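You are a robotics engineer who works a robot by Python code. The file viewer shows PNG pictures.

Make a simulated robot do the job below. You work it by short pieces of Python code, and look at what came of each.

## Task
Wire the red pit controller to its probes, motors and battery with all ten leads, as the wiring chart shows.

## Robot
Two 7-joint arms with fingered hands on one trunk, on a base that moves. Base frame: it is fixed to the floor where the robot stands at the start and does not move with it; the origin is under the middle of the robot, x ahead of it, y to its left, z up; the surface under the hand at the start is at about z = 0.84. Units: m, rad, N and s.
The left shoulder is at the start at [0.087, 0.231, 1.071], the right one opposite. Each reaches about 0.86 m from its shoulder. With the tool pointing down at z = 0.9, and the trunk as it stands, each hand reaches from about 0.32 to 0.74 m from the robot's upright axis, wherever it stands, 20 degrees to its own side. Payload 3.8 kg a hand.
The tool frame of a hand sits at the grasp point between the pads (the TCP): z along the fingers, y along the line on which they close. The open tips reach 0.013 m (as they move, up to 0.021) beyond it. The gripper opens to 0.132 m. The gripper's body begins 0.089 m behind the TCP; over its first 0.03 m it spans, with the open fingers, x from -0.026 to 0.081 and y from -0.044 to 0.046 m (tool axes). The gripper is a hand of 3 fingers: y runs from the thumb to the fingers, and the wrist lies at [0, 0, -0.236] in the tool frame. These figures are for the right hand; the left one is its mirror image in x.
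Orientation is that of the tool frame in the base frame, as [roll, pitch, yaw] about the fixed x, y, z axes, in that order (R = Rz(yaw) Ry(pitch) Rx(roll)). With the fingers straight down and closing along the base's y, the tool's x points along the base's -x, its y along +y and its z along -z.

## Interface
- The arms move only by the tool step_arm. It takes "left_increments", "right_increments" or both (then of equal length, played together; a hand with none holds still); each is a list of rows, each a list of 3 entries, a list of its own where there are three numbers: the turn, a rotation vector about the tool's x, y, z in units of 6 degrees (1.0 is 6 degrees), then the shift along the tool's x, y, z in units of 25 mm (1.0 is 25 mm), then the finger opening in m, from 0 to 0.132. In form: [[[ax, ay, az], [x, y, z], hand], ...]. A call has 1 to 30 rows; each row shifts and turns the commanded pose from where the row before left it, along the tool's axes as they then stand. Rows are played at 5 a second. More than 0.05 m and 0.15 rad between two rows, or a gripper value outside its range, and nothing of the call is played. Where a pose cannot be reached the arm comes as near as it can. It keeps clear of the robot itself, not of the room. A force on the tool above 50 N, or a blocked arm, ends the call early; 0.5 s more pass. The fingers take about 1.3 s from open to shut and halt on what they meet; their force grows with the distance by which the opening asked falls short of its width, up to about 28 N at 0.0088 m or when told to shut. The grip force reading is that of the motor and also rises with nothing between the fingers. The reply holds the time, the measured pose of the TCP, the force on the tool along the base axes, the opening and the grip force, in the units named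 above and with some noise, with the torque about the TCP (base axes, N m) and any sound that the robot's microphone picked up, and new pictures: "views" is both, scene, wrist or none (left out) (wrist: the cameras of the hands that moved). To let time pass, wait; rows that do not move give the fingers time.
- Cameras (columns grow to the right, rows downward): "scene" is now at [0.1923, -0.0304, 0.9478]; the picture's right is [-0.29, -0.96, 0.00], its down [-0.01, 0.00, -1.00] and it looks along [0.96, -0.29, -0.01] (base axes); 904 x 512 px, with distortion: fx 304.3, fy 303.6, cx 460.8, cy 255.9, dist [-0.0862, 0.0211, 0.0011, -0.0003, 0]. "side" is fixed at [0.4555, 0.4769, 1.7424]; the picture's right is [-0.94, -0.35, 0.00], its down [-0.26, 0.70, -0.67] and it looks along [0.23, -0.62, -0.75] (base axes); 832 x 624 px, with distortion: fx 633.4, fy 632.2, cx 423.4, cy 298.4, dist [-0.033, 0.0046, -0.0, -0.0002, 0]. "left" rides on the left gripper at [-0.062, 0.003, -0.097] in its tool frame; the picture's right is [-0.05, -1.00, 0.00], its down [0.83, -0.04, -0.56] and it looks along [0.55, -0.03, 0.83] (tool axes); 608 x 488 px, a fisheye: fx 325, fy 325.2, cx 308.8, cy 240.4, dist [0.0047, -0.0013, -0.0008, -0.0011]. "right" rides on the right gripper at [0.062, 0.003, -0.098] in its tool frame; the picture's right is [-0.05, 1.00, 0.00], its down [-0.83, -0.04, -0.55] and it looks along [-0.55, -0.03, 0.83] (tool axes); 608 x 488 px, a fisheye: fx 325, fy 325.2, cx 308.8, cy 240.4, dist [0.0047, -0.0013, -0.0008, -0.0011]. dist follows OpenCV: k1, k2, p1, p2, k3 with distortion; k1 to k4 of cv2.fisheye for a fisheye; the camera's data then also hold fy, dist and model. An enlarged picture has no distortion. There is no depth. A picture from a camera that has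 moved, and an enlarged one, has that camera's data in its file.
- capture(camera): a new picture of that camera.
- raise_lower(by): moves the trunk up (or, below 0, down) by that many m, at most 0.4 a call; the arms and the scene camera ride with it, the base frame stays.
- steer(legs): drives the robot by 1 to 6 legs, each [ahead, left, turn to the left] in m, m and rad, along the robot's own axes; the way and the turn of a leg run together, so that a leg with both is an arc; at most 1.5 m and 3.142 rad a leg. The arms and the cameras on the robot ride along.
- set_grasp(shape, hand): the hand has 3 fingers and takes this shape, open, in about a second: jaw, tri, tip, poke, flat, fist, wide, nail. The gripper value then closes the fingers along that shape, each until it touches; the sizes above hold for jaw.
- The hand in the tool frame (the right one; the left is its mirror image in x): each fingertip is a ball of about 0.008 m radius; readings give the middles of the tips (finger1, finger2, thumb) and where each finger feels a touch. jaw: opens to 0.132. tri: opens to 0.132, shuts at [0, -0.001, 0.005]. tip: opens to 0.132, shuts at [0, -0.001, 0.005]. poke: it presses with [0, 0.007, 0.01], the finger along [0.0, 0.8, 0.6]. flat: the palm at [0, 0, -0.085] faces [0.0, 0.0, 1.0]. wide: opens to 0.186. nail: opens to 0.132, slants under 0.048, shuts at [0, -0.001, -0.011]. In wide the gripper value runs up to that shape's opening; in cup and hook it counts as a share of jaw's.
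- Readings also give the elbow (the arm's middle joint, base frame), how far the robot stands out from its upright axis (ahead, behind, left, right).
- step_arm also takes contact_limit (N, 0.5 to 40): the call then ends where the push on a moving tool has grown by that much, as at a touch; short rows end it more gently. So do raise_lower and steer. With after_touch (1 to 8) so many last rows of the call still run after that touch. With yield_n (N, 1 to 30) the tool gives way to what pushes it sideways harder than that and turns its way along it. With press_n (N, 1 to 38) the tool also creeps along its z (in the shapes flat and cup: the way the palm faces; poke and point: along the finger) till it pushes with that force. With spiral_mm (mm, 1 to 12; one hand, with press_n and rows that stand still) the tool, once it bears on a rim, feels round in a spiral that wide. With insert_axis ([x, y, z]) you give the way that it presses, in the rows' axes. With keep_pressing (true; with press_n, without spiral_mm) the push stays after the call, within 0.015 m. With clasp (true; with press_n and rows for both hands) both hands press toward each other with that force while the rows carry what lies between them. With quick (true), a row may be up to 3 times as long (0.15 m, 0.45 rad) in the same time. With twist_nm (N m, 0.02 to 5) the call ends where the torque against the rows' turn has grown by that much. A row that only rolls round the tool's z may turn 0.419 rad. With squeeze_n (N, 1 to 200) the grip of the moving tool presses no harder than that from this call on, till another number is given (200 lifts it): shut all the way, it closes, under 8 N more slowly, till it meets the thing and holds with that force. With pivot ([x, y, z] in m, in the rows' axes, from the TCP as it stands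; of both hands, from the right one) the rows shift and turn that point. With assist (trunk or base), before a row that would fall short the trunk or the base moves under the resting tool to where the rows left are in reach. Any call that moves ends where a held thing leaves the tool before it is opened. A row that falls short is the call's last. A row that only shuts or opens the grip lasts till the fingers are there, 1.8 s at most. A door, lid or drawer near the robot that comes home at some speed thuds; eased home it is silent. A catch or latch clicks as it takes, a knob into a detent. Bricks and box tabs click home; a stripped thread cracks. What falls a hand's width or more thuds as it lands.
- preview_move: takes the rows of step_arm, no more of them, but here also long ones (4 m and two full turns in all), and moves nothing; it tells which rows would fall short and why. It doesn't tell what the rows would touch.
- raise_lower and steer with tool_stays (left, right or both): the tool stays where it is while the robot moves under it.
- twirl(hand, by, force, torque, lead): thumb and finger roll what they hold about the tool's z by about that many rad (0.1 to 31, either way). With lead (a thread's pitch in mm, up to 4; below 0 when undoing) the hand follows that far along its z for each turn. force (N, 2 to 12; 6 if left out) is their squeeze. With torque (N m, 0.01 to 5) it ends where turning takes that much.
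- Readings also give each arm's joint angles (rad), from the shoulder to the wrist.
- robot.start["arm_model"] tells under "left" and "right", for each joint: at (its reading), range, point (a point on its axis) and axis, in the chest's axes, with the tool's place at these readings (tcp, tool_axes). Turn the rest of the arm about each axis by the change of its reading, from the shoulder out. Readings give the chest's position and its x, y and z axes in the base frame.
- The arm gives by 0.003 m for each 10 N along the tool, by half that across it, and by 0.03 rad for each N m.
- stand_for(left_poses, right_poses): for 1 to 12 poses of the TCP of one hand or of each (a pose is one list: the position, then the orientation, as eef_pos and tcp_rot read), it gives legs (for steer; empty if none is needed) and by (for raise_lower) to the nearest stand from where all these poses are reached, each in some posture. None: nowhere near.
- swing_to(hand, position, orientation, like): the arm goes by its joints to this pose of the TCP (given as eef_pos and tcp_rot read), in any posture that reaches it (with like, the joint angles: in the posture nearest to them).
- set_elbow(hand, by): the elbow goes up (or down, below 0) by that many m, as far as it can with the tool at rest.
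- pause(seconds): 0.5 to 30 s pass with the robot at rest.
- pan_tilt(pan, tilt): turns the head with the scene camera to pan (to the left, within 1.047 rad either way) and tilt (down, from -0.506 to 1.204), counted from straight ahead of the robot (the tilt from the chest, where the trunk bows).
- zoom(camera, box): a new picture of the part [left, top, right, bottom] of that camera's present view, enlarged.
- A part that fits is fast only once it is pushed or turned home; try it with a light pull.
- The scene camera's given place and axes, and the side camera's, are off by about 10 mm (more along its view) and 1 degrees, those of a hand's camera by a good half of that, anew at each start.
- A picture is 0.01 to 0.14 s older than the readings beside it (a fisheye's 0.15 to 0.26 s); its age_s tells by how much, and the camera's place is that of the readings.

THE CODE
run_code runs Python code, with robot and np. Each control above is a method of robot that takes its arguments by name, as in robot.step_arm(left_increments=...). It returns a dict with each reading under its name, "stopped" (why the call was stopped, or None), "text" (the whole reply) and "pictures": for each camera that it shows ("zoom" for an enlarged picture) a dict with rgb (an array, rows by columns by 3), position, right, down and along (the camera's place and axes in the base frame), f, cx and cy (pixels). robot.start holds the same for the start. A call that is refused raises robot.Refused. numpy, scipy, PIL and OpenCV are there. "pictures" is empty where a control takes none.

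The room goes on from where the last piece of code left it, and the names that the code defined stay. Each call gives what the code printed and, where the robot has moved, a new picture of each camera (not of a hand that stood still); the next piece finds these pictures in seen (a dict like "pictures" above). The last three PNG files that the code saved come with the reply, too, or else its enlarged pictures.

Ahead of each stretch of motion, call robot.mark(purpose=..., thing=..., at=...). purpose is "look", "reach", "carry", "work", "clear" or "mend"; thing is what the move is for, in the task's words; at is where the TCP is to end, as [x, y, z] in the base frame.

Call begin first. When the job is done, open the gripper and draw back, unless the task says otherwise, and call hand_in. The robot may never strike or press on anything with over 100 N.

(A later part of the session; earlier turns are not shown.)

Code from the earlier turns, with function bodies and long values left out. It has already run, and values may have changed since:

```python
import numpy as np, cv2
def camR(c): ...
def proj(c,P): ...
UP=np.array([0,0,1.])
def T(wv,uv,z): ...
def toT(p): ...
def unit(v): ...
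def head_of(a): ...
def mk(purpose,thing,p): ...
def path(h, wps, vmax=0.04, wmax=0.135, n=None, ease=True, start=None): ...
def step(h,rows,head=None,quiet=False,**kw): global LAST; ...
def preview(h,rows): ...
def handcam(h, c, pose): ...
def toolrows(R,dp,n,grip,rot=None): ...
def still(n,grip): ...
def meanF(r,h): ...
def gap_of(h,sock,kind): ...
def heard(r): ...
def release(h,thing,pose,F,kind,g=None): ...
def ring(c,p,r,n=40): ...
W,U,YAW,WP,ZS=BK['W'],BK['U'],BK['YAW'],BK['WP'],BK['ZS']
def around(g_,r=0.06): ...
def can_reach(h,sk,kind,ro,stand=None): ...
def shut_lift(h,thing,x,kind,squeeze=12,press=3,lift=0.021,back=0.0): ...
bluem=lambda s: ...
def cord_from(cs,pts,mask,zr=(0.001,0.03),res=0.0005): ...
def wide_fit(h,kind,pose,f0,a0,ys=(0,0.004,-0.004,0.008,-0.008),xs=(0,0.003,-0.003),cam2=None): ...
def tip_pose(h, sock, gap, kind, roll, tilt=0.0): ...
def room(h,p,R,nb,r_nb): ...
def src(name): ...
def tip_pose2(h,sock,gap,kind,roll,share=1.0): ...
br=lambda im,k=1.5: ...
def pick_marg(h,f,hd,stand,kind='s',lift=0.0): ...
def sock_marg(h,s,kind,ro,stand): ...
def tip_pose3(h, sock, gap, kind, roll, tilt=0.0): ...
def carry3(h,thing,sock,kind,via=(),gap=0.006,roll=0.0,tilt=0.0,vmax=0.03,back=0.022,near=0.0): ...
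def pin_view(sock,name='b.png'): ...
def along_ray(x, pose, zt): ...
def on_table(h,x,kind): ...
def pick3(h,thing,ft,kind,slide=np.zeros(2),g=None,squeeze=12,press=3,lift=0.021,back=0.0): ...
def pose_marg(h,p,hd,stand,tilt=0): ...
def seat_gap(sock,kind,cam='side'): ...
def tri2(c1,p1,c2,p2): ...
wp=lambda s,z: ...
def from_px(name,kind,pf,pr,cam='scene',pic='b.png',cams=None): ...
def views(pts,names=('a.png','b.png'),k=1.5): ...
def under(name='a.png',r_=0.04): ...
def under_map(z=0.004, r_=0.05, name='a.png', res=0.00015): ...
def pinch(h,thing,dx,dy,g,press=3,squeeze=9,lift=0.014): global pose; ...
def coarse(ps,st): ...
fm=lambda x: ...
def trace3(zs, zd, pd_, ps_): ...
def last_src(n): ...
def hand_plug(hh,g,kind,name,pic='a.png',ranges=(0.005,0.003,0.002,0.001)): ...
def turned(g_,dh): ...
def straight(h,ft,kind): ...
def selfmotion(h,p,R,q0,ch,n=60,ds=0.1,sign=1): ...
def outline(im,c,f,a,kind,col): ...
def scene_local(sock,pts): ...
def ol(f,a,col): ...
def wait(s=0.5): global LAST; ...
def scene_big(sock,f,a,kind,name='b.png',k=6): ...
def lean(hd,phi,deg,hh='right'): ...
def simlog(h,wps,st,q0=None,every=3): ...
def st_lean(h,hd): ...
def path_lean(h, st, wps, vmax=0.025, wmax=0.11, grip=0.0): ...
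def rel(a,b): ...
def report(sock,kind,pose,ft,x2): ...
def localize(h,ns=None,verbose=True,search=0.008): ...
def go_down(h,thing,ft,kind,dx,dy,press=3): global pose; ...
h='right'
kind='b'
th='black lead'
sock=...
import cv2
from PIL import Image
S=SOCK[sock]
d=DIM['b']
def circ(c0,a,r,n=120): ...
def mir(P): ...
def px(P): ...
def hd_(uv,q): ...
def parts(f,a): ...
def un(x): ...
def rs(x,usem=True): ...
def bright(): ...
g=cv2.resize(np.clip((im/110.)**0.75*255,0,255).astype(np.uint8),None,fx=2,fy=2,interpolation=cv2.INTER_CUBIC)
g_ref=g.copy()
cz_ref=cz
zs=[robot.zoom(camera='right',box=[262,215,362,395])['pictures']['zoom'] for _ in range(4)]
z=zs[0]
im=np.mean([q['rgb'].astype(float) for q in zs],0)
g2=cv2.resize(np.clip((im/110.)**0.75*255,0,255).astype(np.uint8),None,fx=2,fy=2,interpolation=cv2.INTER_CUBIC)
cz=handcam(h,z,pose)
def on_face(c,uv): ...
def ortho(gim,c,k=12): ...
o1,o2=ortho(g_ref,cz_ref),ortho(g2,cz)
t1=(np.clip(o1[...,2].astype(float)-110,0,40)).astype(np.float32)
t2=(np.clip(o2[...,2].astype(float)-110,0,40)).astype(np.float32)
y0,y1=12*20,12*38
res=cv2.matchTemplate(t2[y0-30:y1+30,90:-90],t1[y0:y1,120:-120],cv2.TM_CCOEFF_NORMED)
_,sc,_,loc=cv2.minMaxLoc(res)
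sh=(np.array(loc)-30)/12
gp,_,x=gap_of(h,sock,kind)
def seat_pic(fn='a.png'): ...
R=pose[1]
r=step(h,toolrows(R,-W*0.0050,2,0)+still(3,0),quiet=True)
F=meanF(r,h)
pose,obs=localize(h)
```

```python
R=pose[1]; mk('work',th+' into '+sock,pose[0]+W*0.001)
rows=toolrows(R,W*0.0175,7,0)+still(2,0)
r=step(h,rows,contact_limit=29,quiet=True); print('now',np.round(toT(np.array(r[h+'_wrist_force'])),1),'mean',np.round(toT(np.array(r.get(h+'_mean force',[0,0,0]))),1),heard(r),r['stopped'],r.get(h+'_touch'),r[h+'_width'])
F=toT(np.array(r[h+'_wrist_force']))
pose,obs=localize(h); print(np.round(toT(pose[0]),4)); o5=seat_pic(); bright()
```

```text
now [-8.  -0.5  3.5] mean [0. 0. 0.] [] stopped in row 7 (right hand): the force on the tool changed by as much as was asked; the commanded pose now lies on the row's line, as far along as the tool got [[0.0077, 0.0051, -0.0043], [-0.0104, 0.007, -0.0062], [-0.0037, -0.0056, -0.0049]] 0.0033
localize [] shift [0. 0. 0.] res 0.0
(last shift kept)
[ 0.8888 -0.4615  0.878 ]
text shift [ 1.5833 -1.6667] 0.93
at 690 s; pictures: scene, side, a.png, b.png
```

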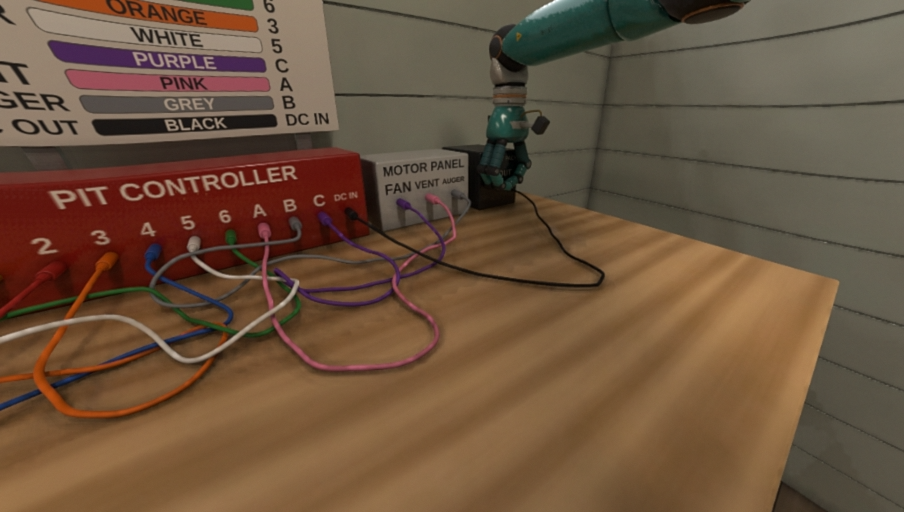

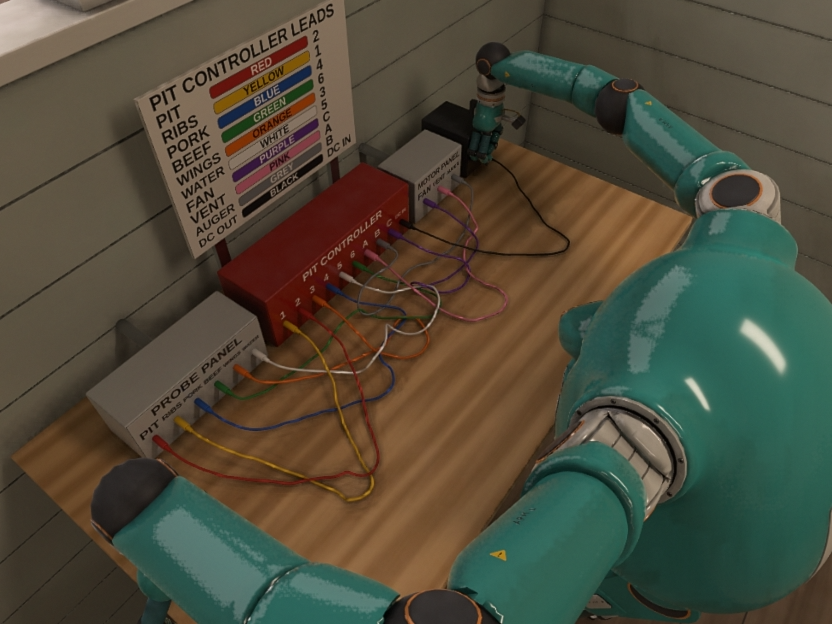

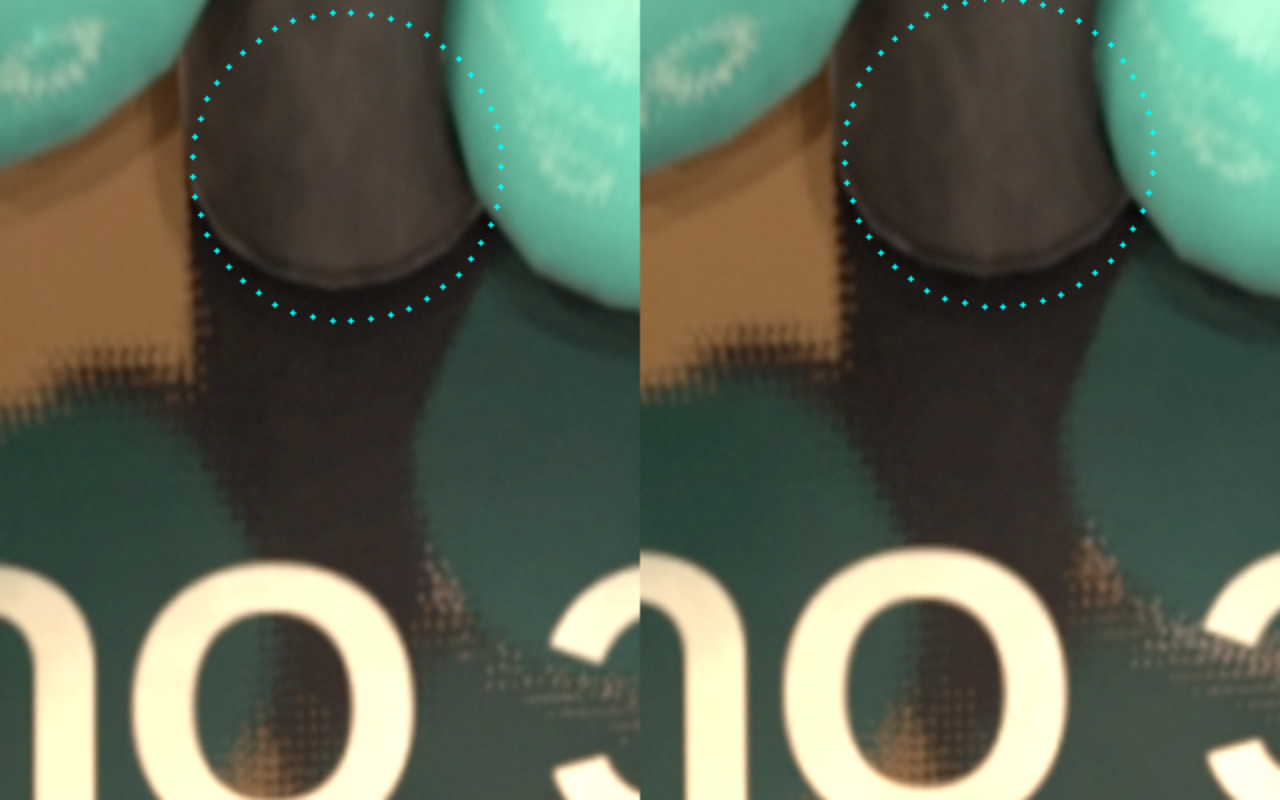

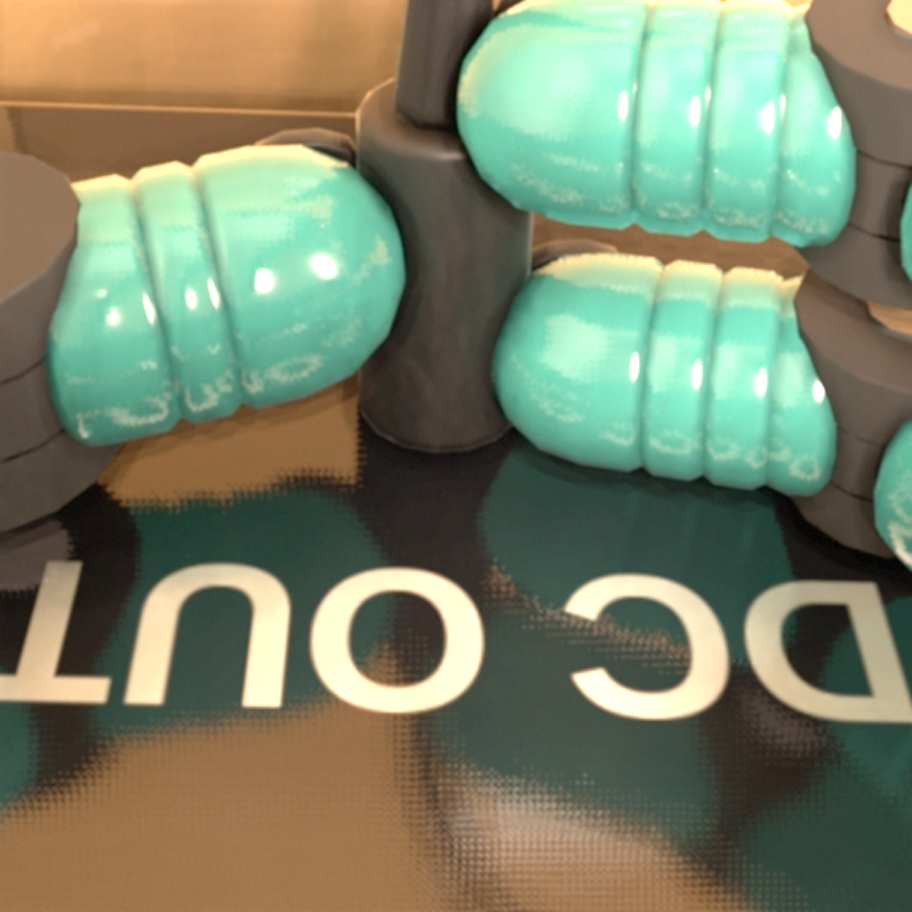

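```python
st,up=release(h,th,pose,F,kind,g=0.018)
tg=T(0.62,-0.52,1.0); mk('clear',th,tg)
rows,ps,he=path(h,[up,(T(0.81,-0.47,0.96),3,0,0.03),(tg,0,0,0.09)],start=st)
pv=preview(h,rows); print(len(rows),pv[:200])
if pv.startswith('every'):
    r=step(h,rows,head=he); print(heard(r),r['stopped'])
```

```text
released, width 0.0156 [] None
10 every row is in reach
right fingertips at the last pose, as now bent (base frame): [[0.439, -0.656, 1.008], [0.462, -0.663, 1.008], [0.44, -0.693, 1.01]]
t=693.4 right T=[ 0.622  -0.521   0.9975] head 0.1 tilt 0.2 roll [-0.1  0.   0. ] F(w,u,z)=[0.  0.3 0.5] width 0.0849 gf 0.1 q=[ 1.28  2.12 -1.17  1.86 -1.19  1.37  1.65] stop=None
   > right joints allow a turn about the tool's z of: [1.396, -4.538]
   > stops so far: 1
[] None
at 693 s; pictures: scene, right, side
```

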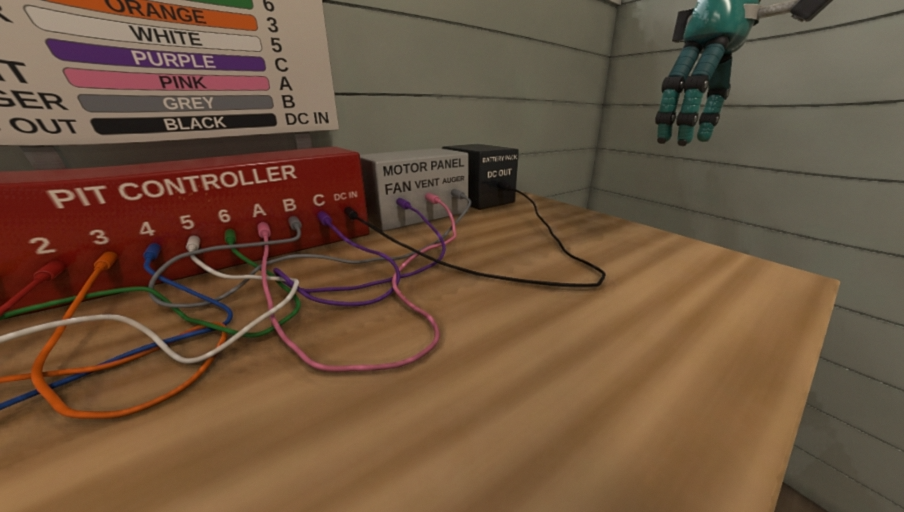

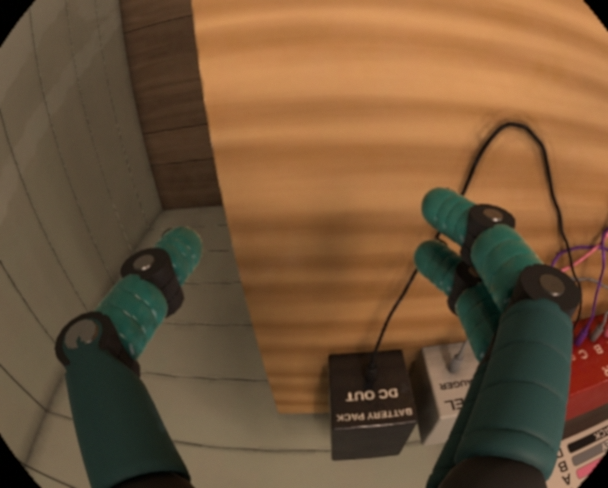

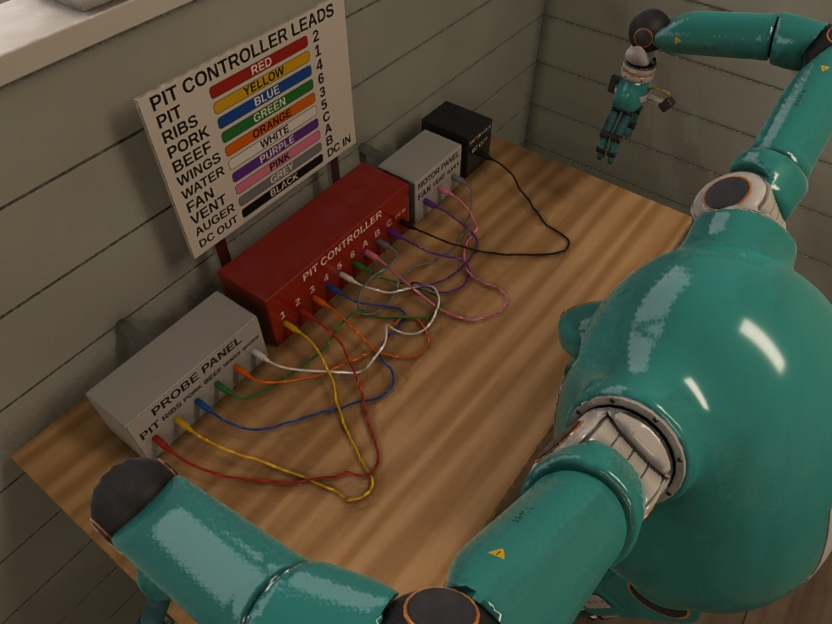

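```python
for n in ['PIT','RIBS','PORK','BEEF','WINGS','WATER','1','2','3','4','5','6','A','B','C','DCIN','FAN','VENT','AUGER','DCOUT']:
    k='b' if n in('A','B','C','DCIN','FAN','VENT','AUGER','DCOUT') else 's'
    try: print(n,seat_gap(n,k)[:3])
    except Exception as ex: print(n,'err',ex)
def zz(cam,box,gain=1.3):
    q=robot.zoom(camera=cam,box=box)['pictures']['zoom']['rgb']; return np.clip((q/255.)**0.8*255*gain,0,255).astype(np.uint8)
Image.fromarray(np.hstack([zz('side',[110,320,300,462]),zz('side',[260,200,450,342])])).save('a.png')
Image.fromarray(np.vstack([zz('scene',[0,150,380,300])[:],zz('scene',[360,130,540,232])])).save('b.png')
Image.fromarray(zz('side',[125,0,385,260],1.1)).save('c.png')
```

```text
PIT (array([-2.5, -2.2, -0.1]), 0.11, 48)
RIBS (array([-2.8, -2.2, -0.1]), 0.09, 48)
PORK (array([-2.4, -2.2, -0.1]), 0.11, 48)
BEEF (array([-2.5, -2.2, -0.1]), 0.11, 48)
WINGS (array([-2.6, -2.1, -0.1]), 0.11, 48)
WATER (array([-3. , -1.7, -0. ]), 0.03, 48)
1 (array([-2.6, -1.4,  0. ]), 0.04, 48)
2 (array([-2.9, -1.4, -0. ]), 0.06, 47)
3 (array([-2.7, -1.2,  0. ]), 0.07, 48)
4 (array([-2.5, -1.4, -0. ]), 0.02, 48)
5 (array([-2.7, -1.1,  0. ]), 0.07, 48)
6 (array([-2.7, -1.1, -0.1]), 0.05, 48)
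A (array([-2.9, -0.7,  0. ]), 0.04, 50)
B (array([-2.3, -1. , -0. ]), 0.04, 50)
C (array([-2.8, -0.6,  0. ]), 0.03, 50)
DCIN (array([-2.6, -0.4, -0.1]), 0.09, 50)
FAN (array([-2.4, -0.4, -0.1]), 0.1, 50)
VENT (array([-2.5, -0.1, -0. ]), 0.05, 50)
AUGER (array([-1. ,  0.5,  0. ]), 0.08, 48)
DCOUT (array([ 0.2,  1.1, -0. ]), 0.12, 41)
at 693 s; pictures: a.png, b.png, c.png
```

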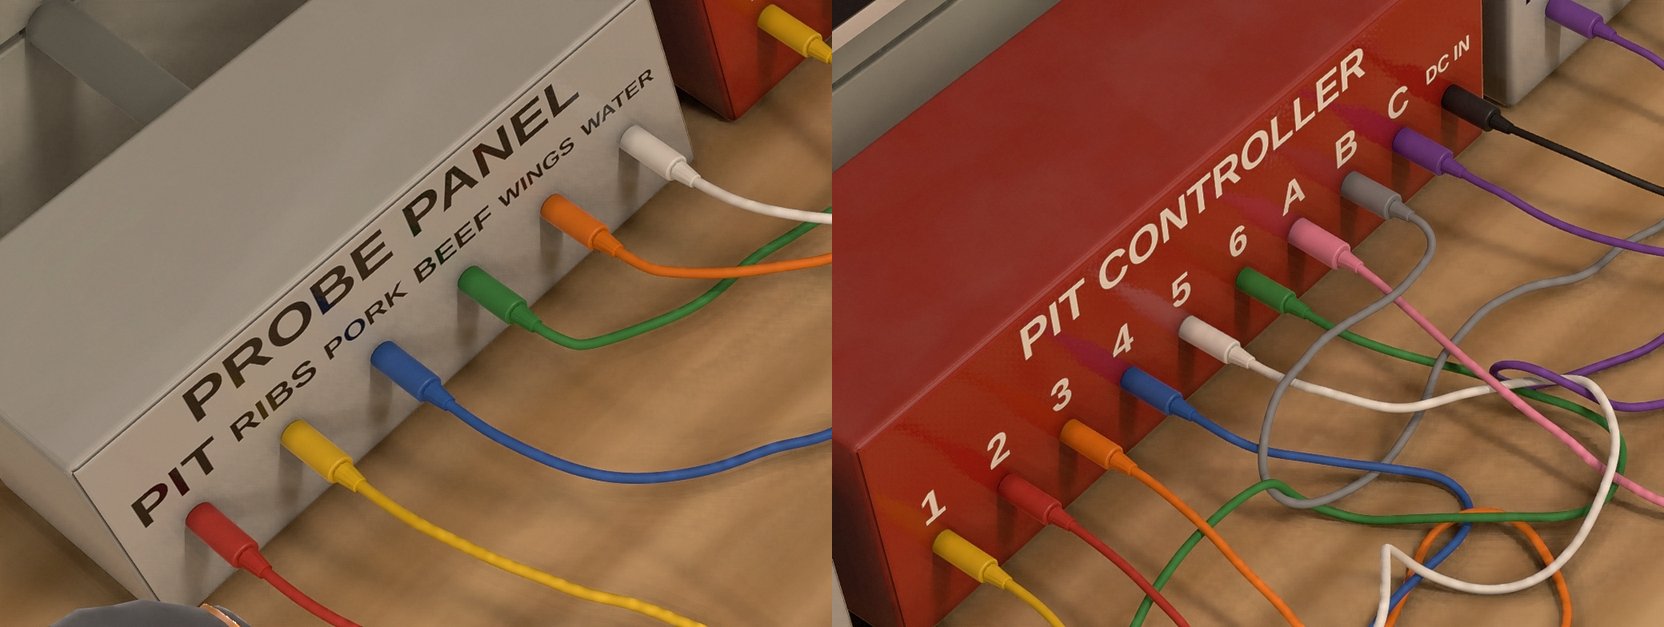

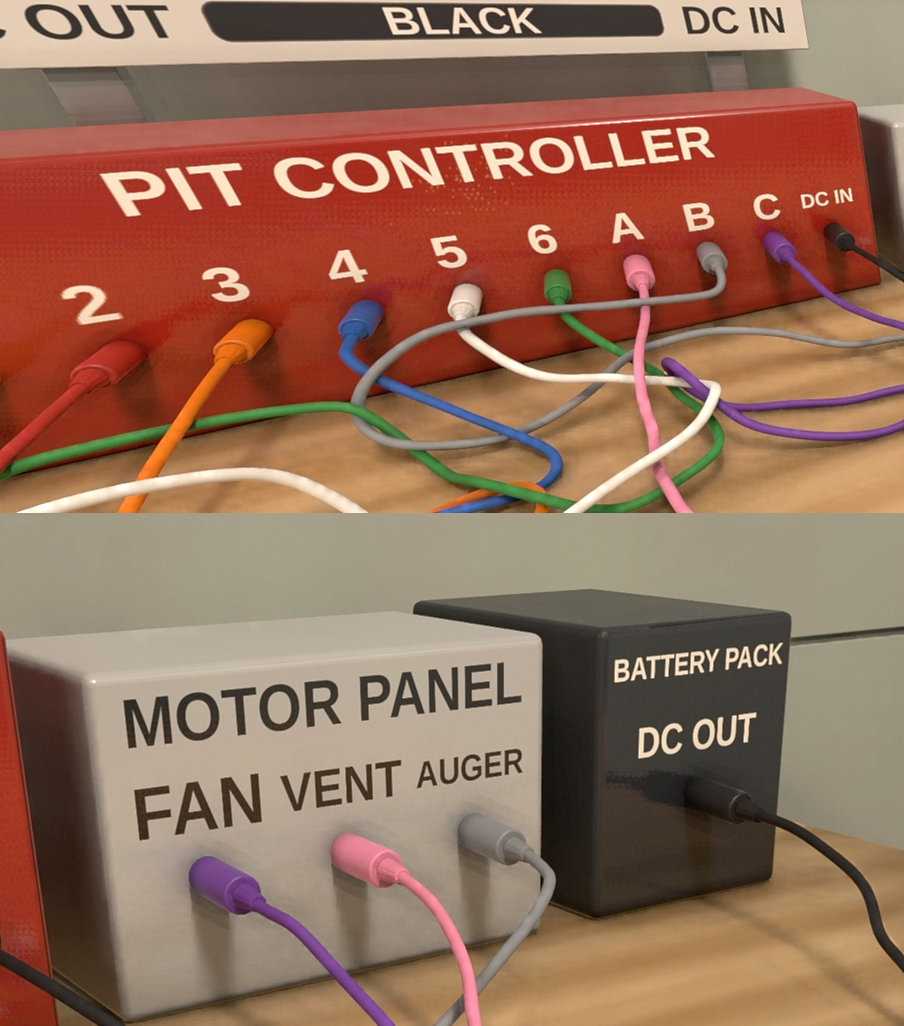

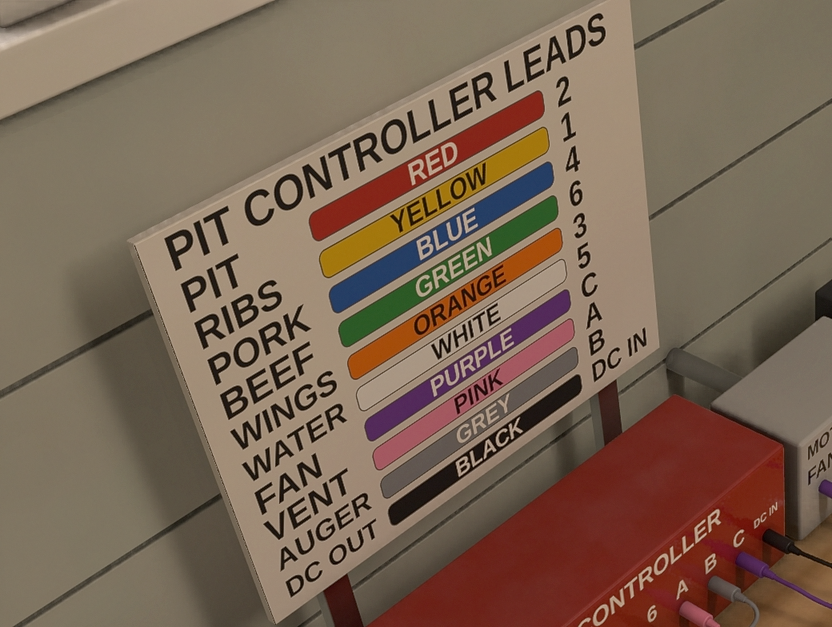

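```python
s=last_src('seat_gap'); print(s[1] if s else None)
def zz(cam,box,gain=1.3,gam=0.8,n=3):
    q=np.mean([robot.zoom(camera=cam,box=box)['pictures']['zoom']['rgb'].astype(float) for _ in range(n)],0); return np.clip((q/255.)**gam*255*gain,0,255).astype(np.uint8)
Image.fromarray(cv2.resize(zz('side',[395,122,533,226],1.5,0.65),None,fx=1.8,fy=1.8,interpolation=cv2.INTER_CUBIC)).save('a.png')
Image.fromarray(cv2.resize(zz('scene',[385,145,535,230],1.4,0.7),None,fx=1.8,fy=1.8,interpolation=cv2.INTER_CUBIC)).save('b.png')
Image.fromarray(cv2.resize(zz('right',[335,290,485,440],1.5,0.7),None,fx=1.8,fy=1.8,interpolation=cv2.INTER_CUBIC)).save('c.png')
```

```text
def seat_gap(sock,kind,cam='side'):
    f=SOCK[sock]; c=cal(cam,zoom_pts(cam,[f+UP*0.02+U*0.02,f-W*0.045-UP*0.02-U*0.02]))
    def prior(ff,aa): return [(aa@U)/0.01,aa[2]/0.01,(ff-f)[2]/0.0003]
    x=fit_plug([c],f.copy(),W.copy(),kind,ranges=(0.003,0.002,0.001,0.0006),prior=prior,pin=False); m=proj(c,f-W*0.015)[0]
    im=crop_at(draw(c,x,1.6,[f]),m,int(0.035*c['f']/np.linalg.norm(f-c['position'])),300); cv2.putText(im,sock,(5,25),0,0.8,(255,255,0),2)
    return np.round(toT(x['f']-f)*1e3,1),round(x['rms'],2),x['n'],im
at 693 s; pictures: a.png, b.png, c.png
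```

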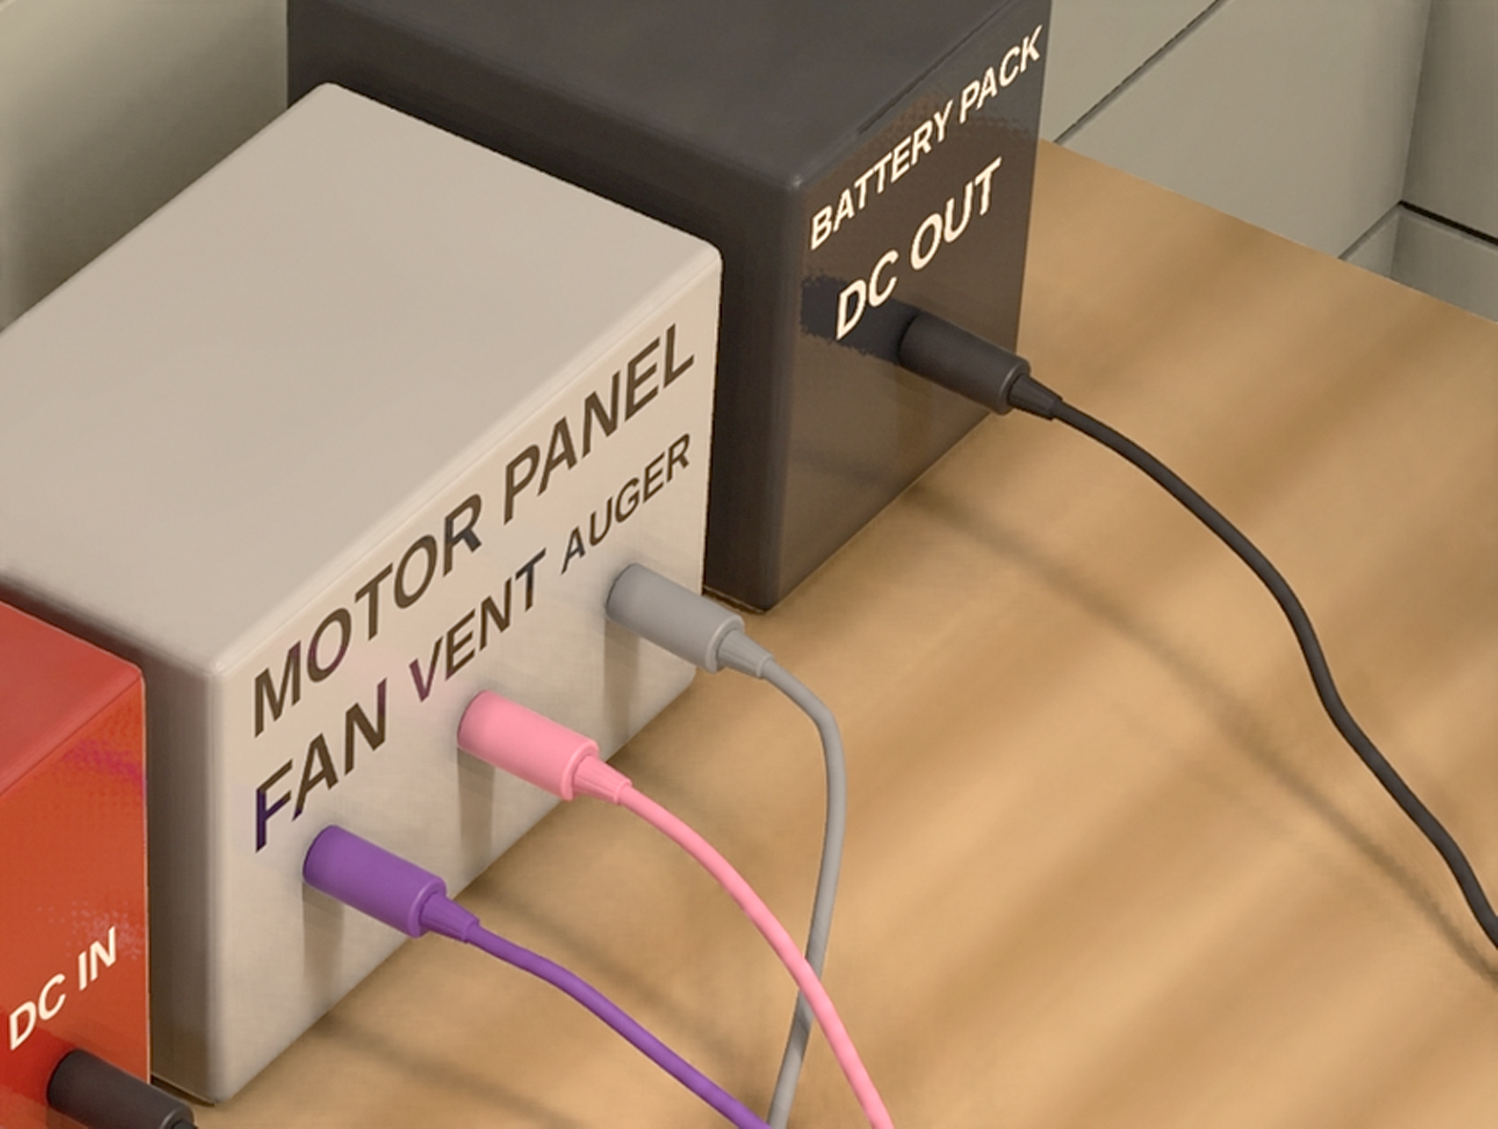

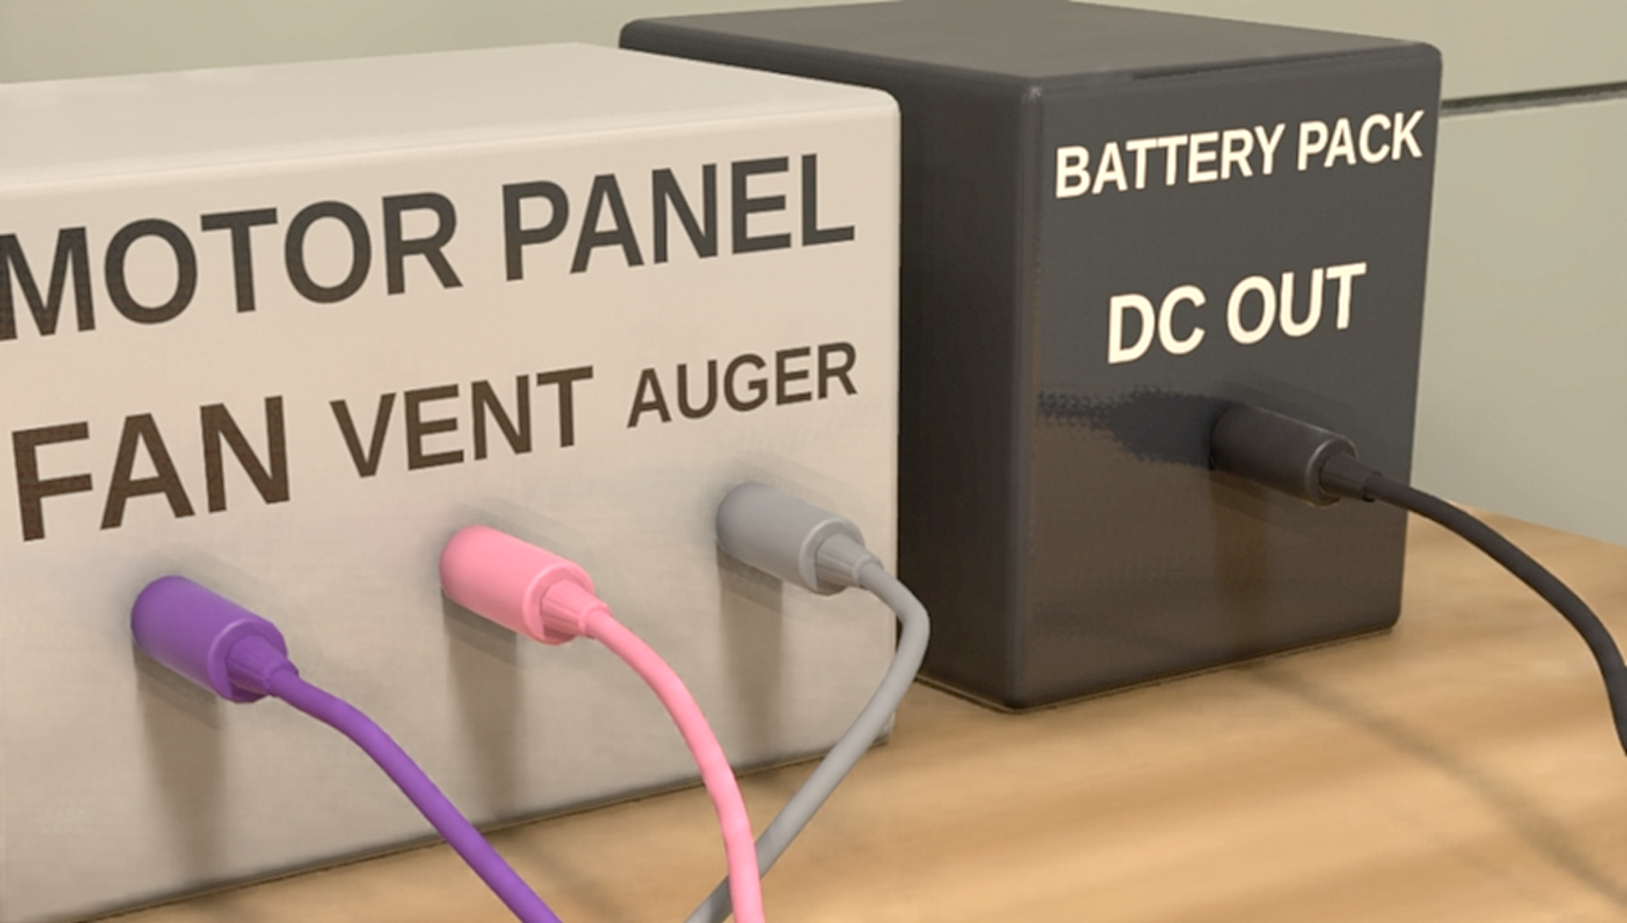

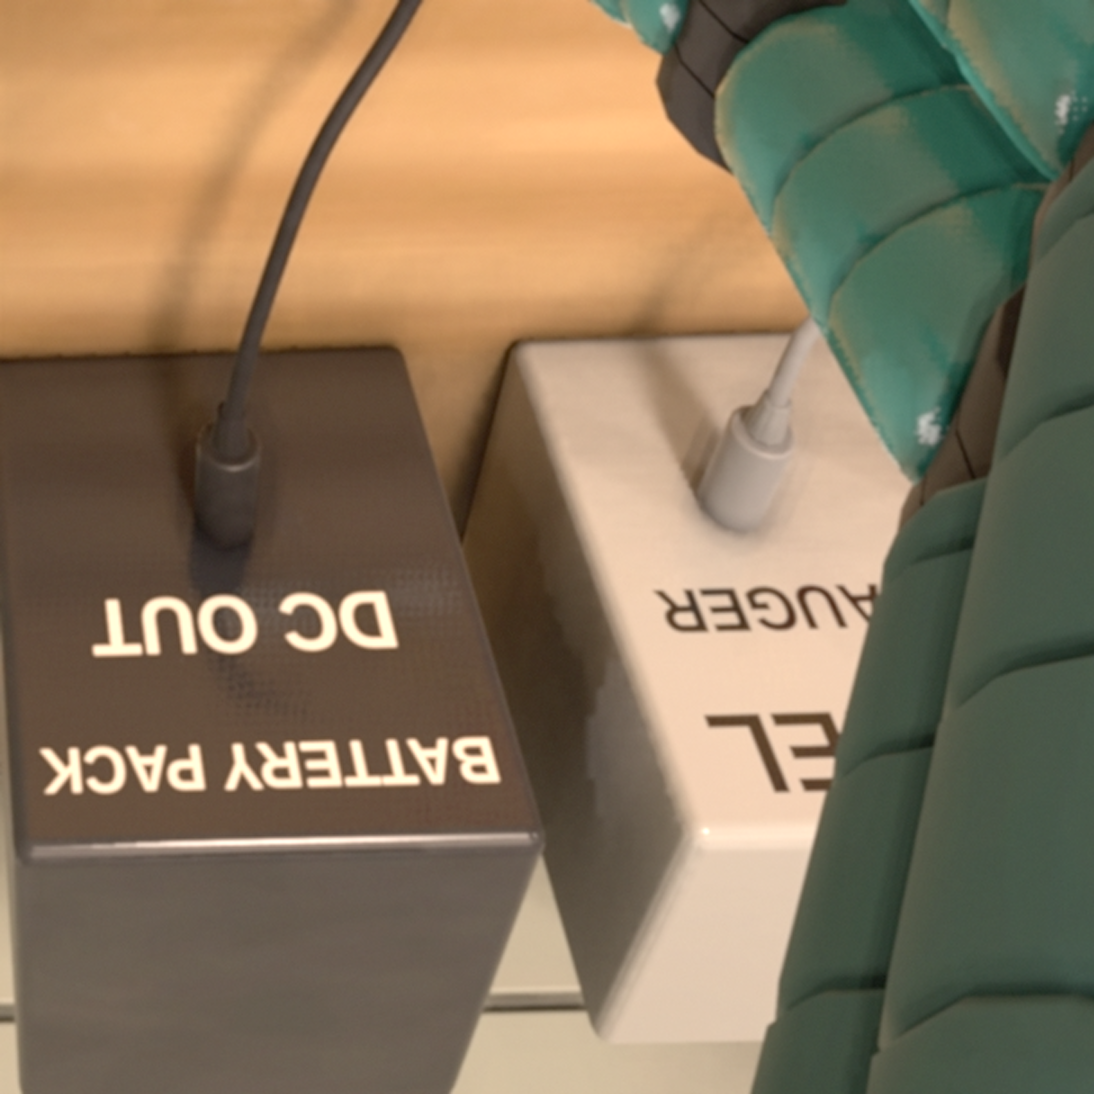

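Request:
hand_in()

```text
Handed in.
```

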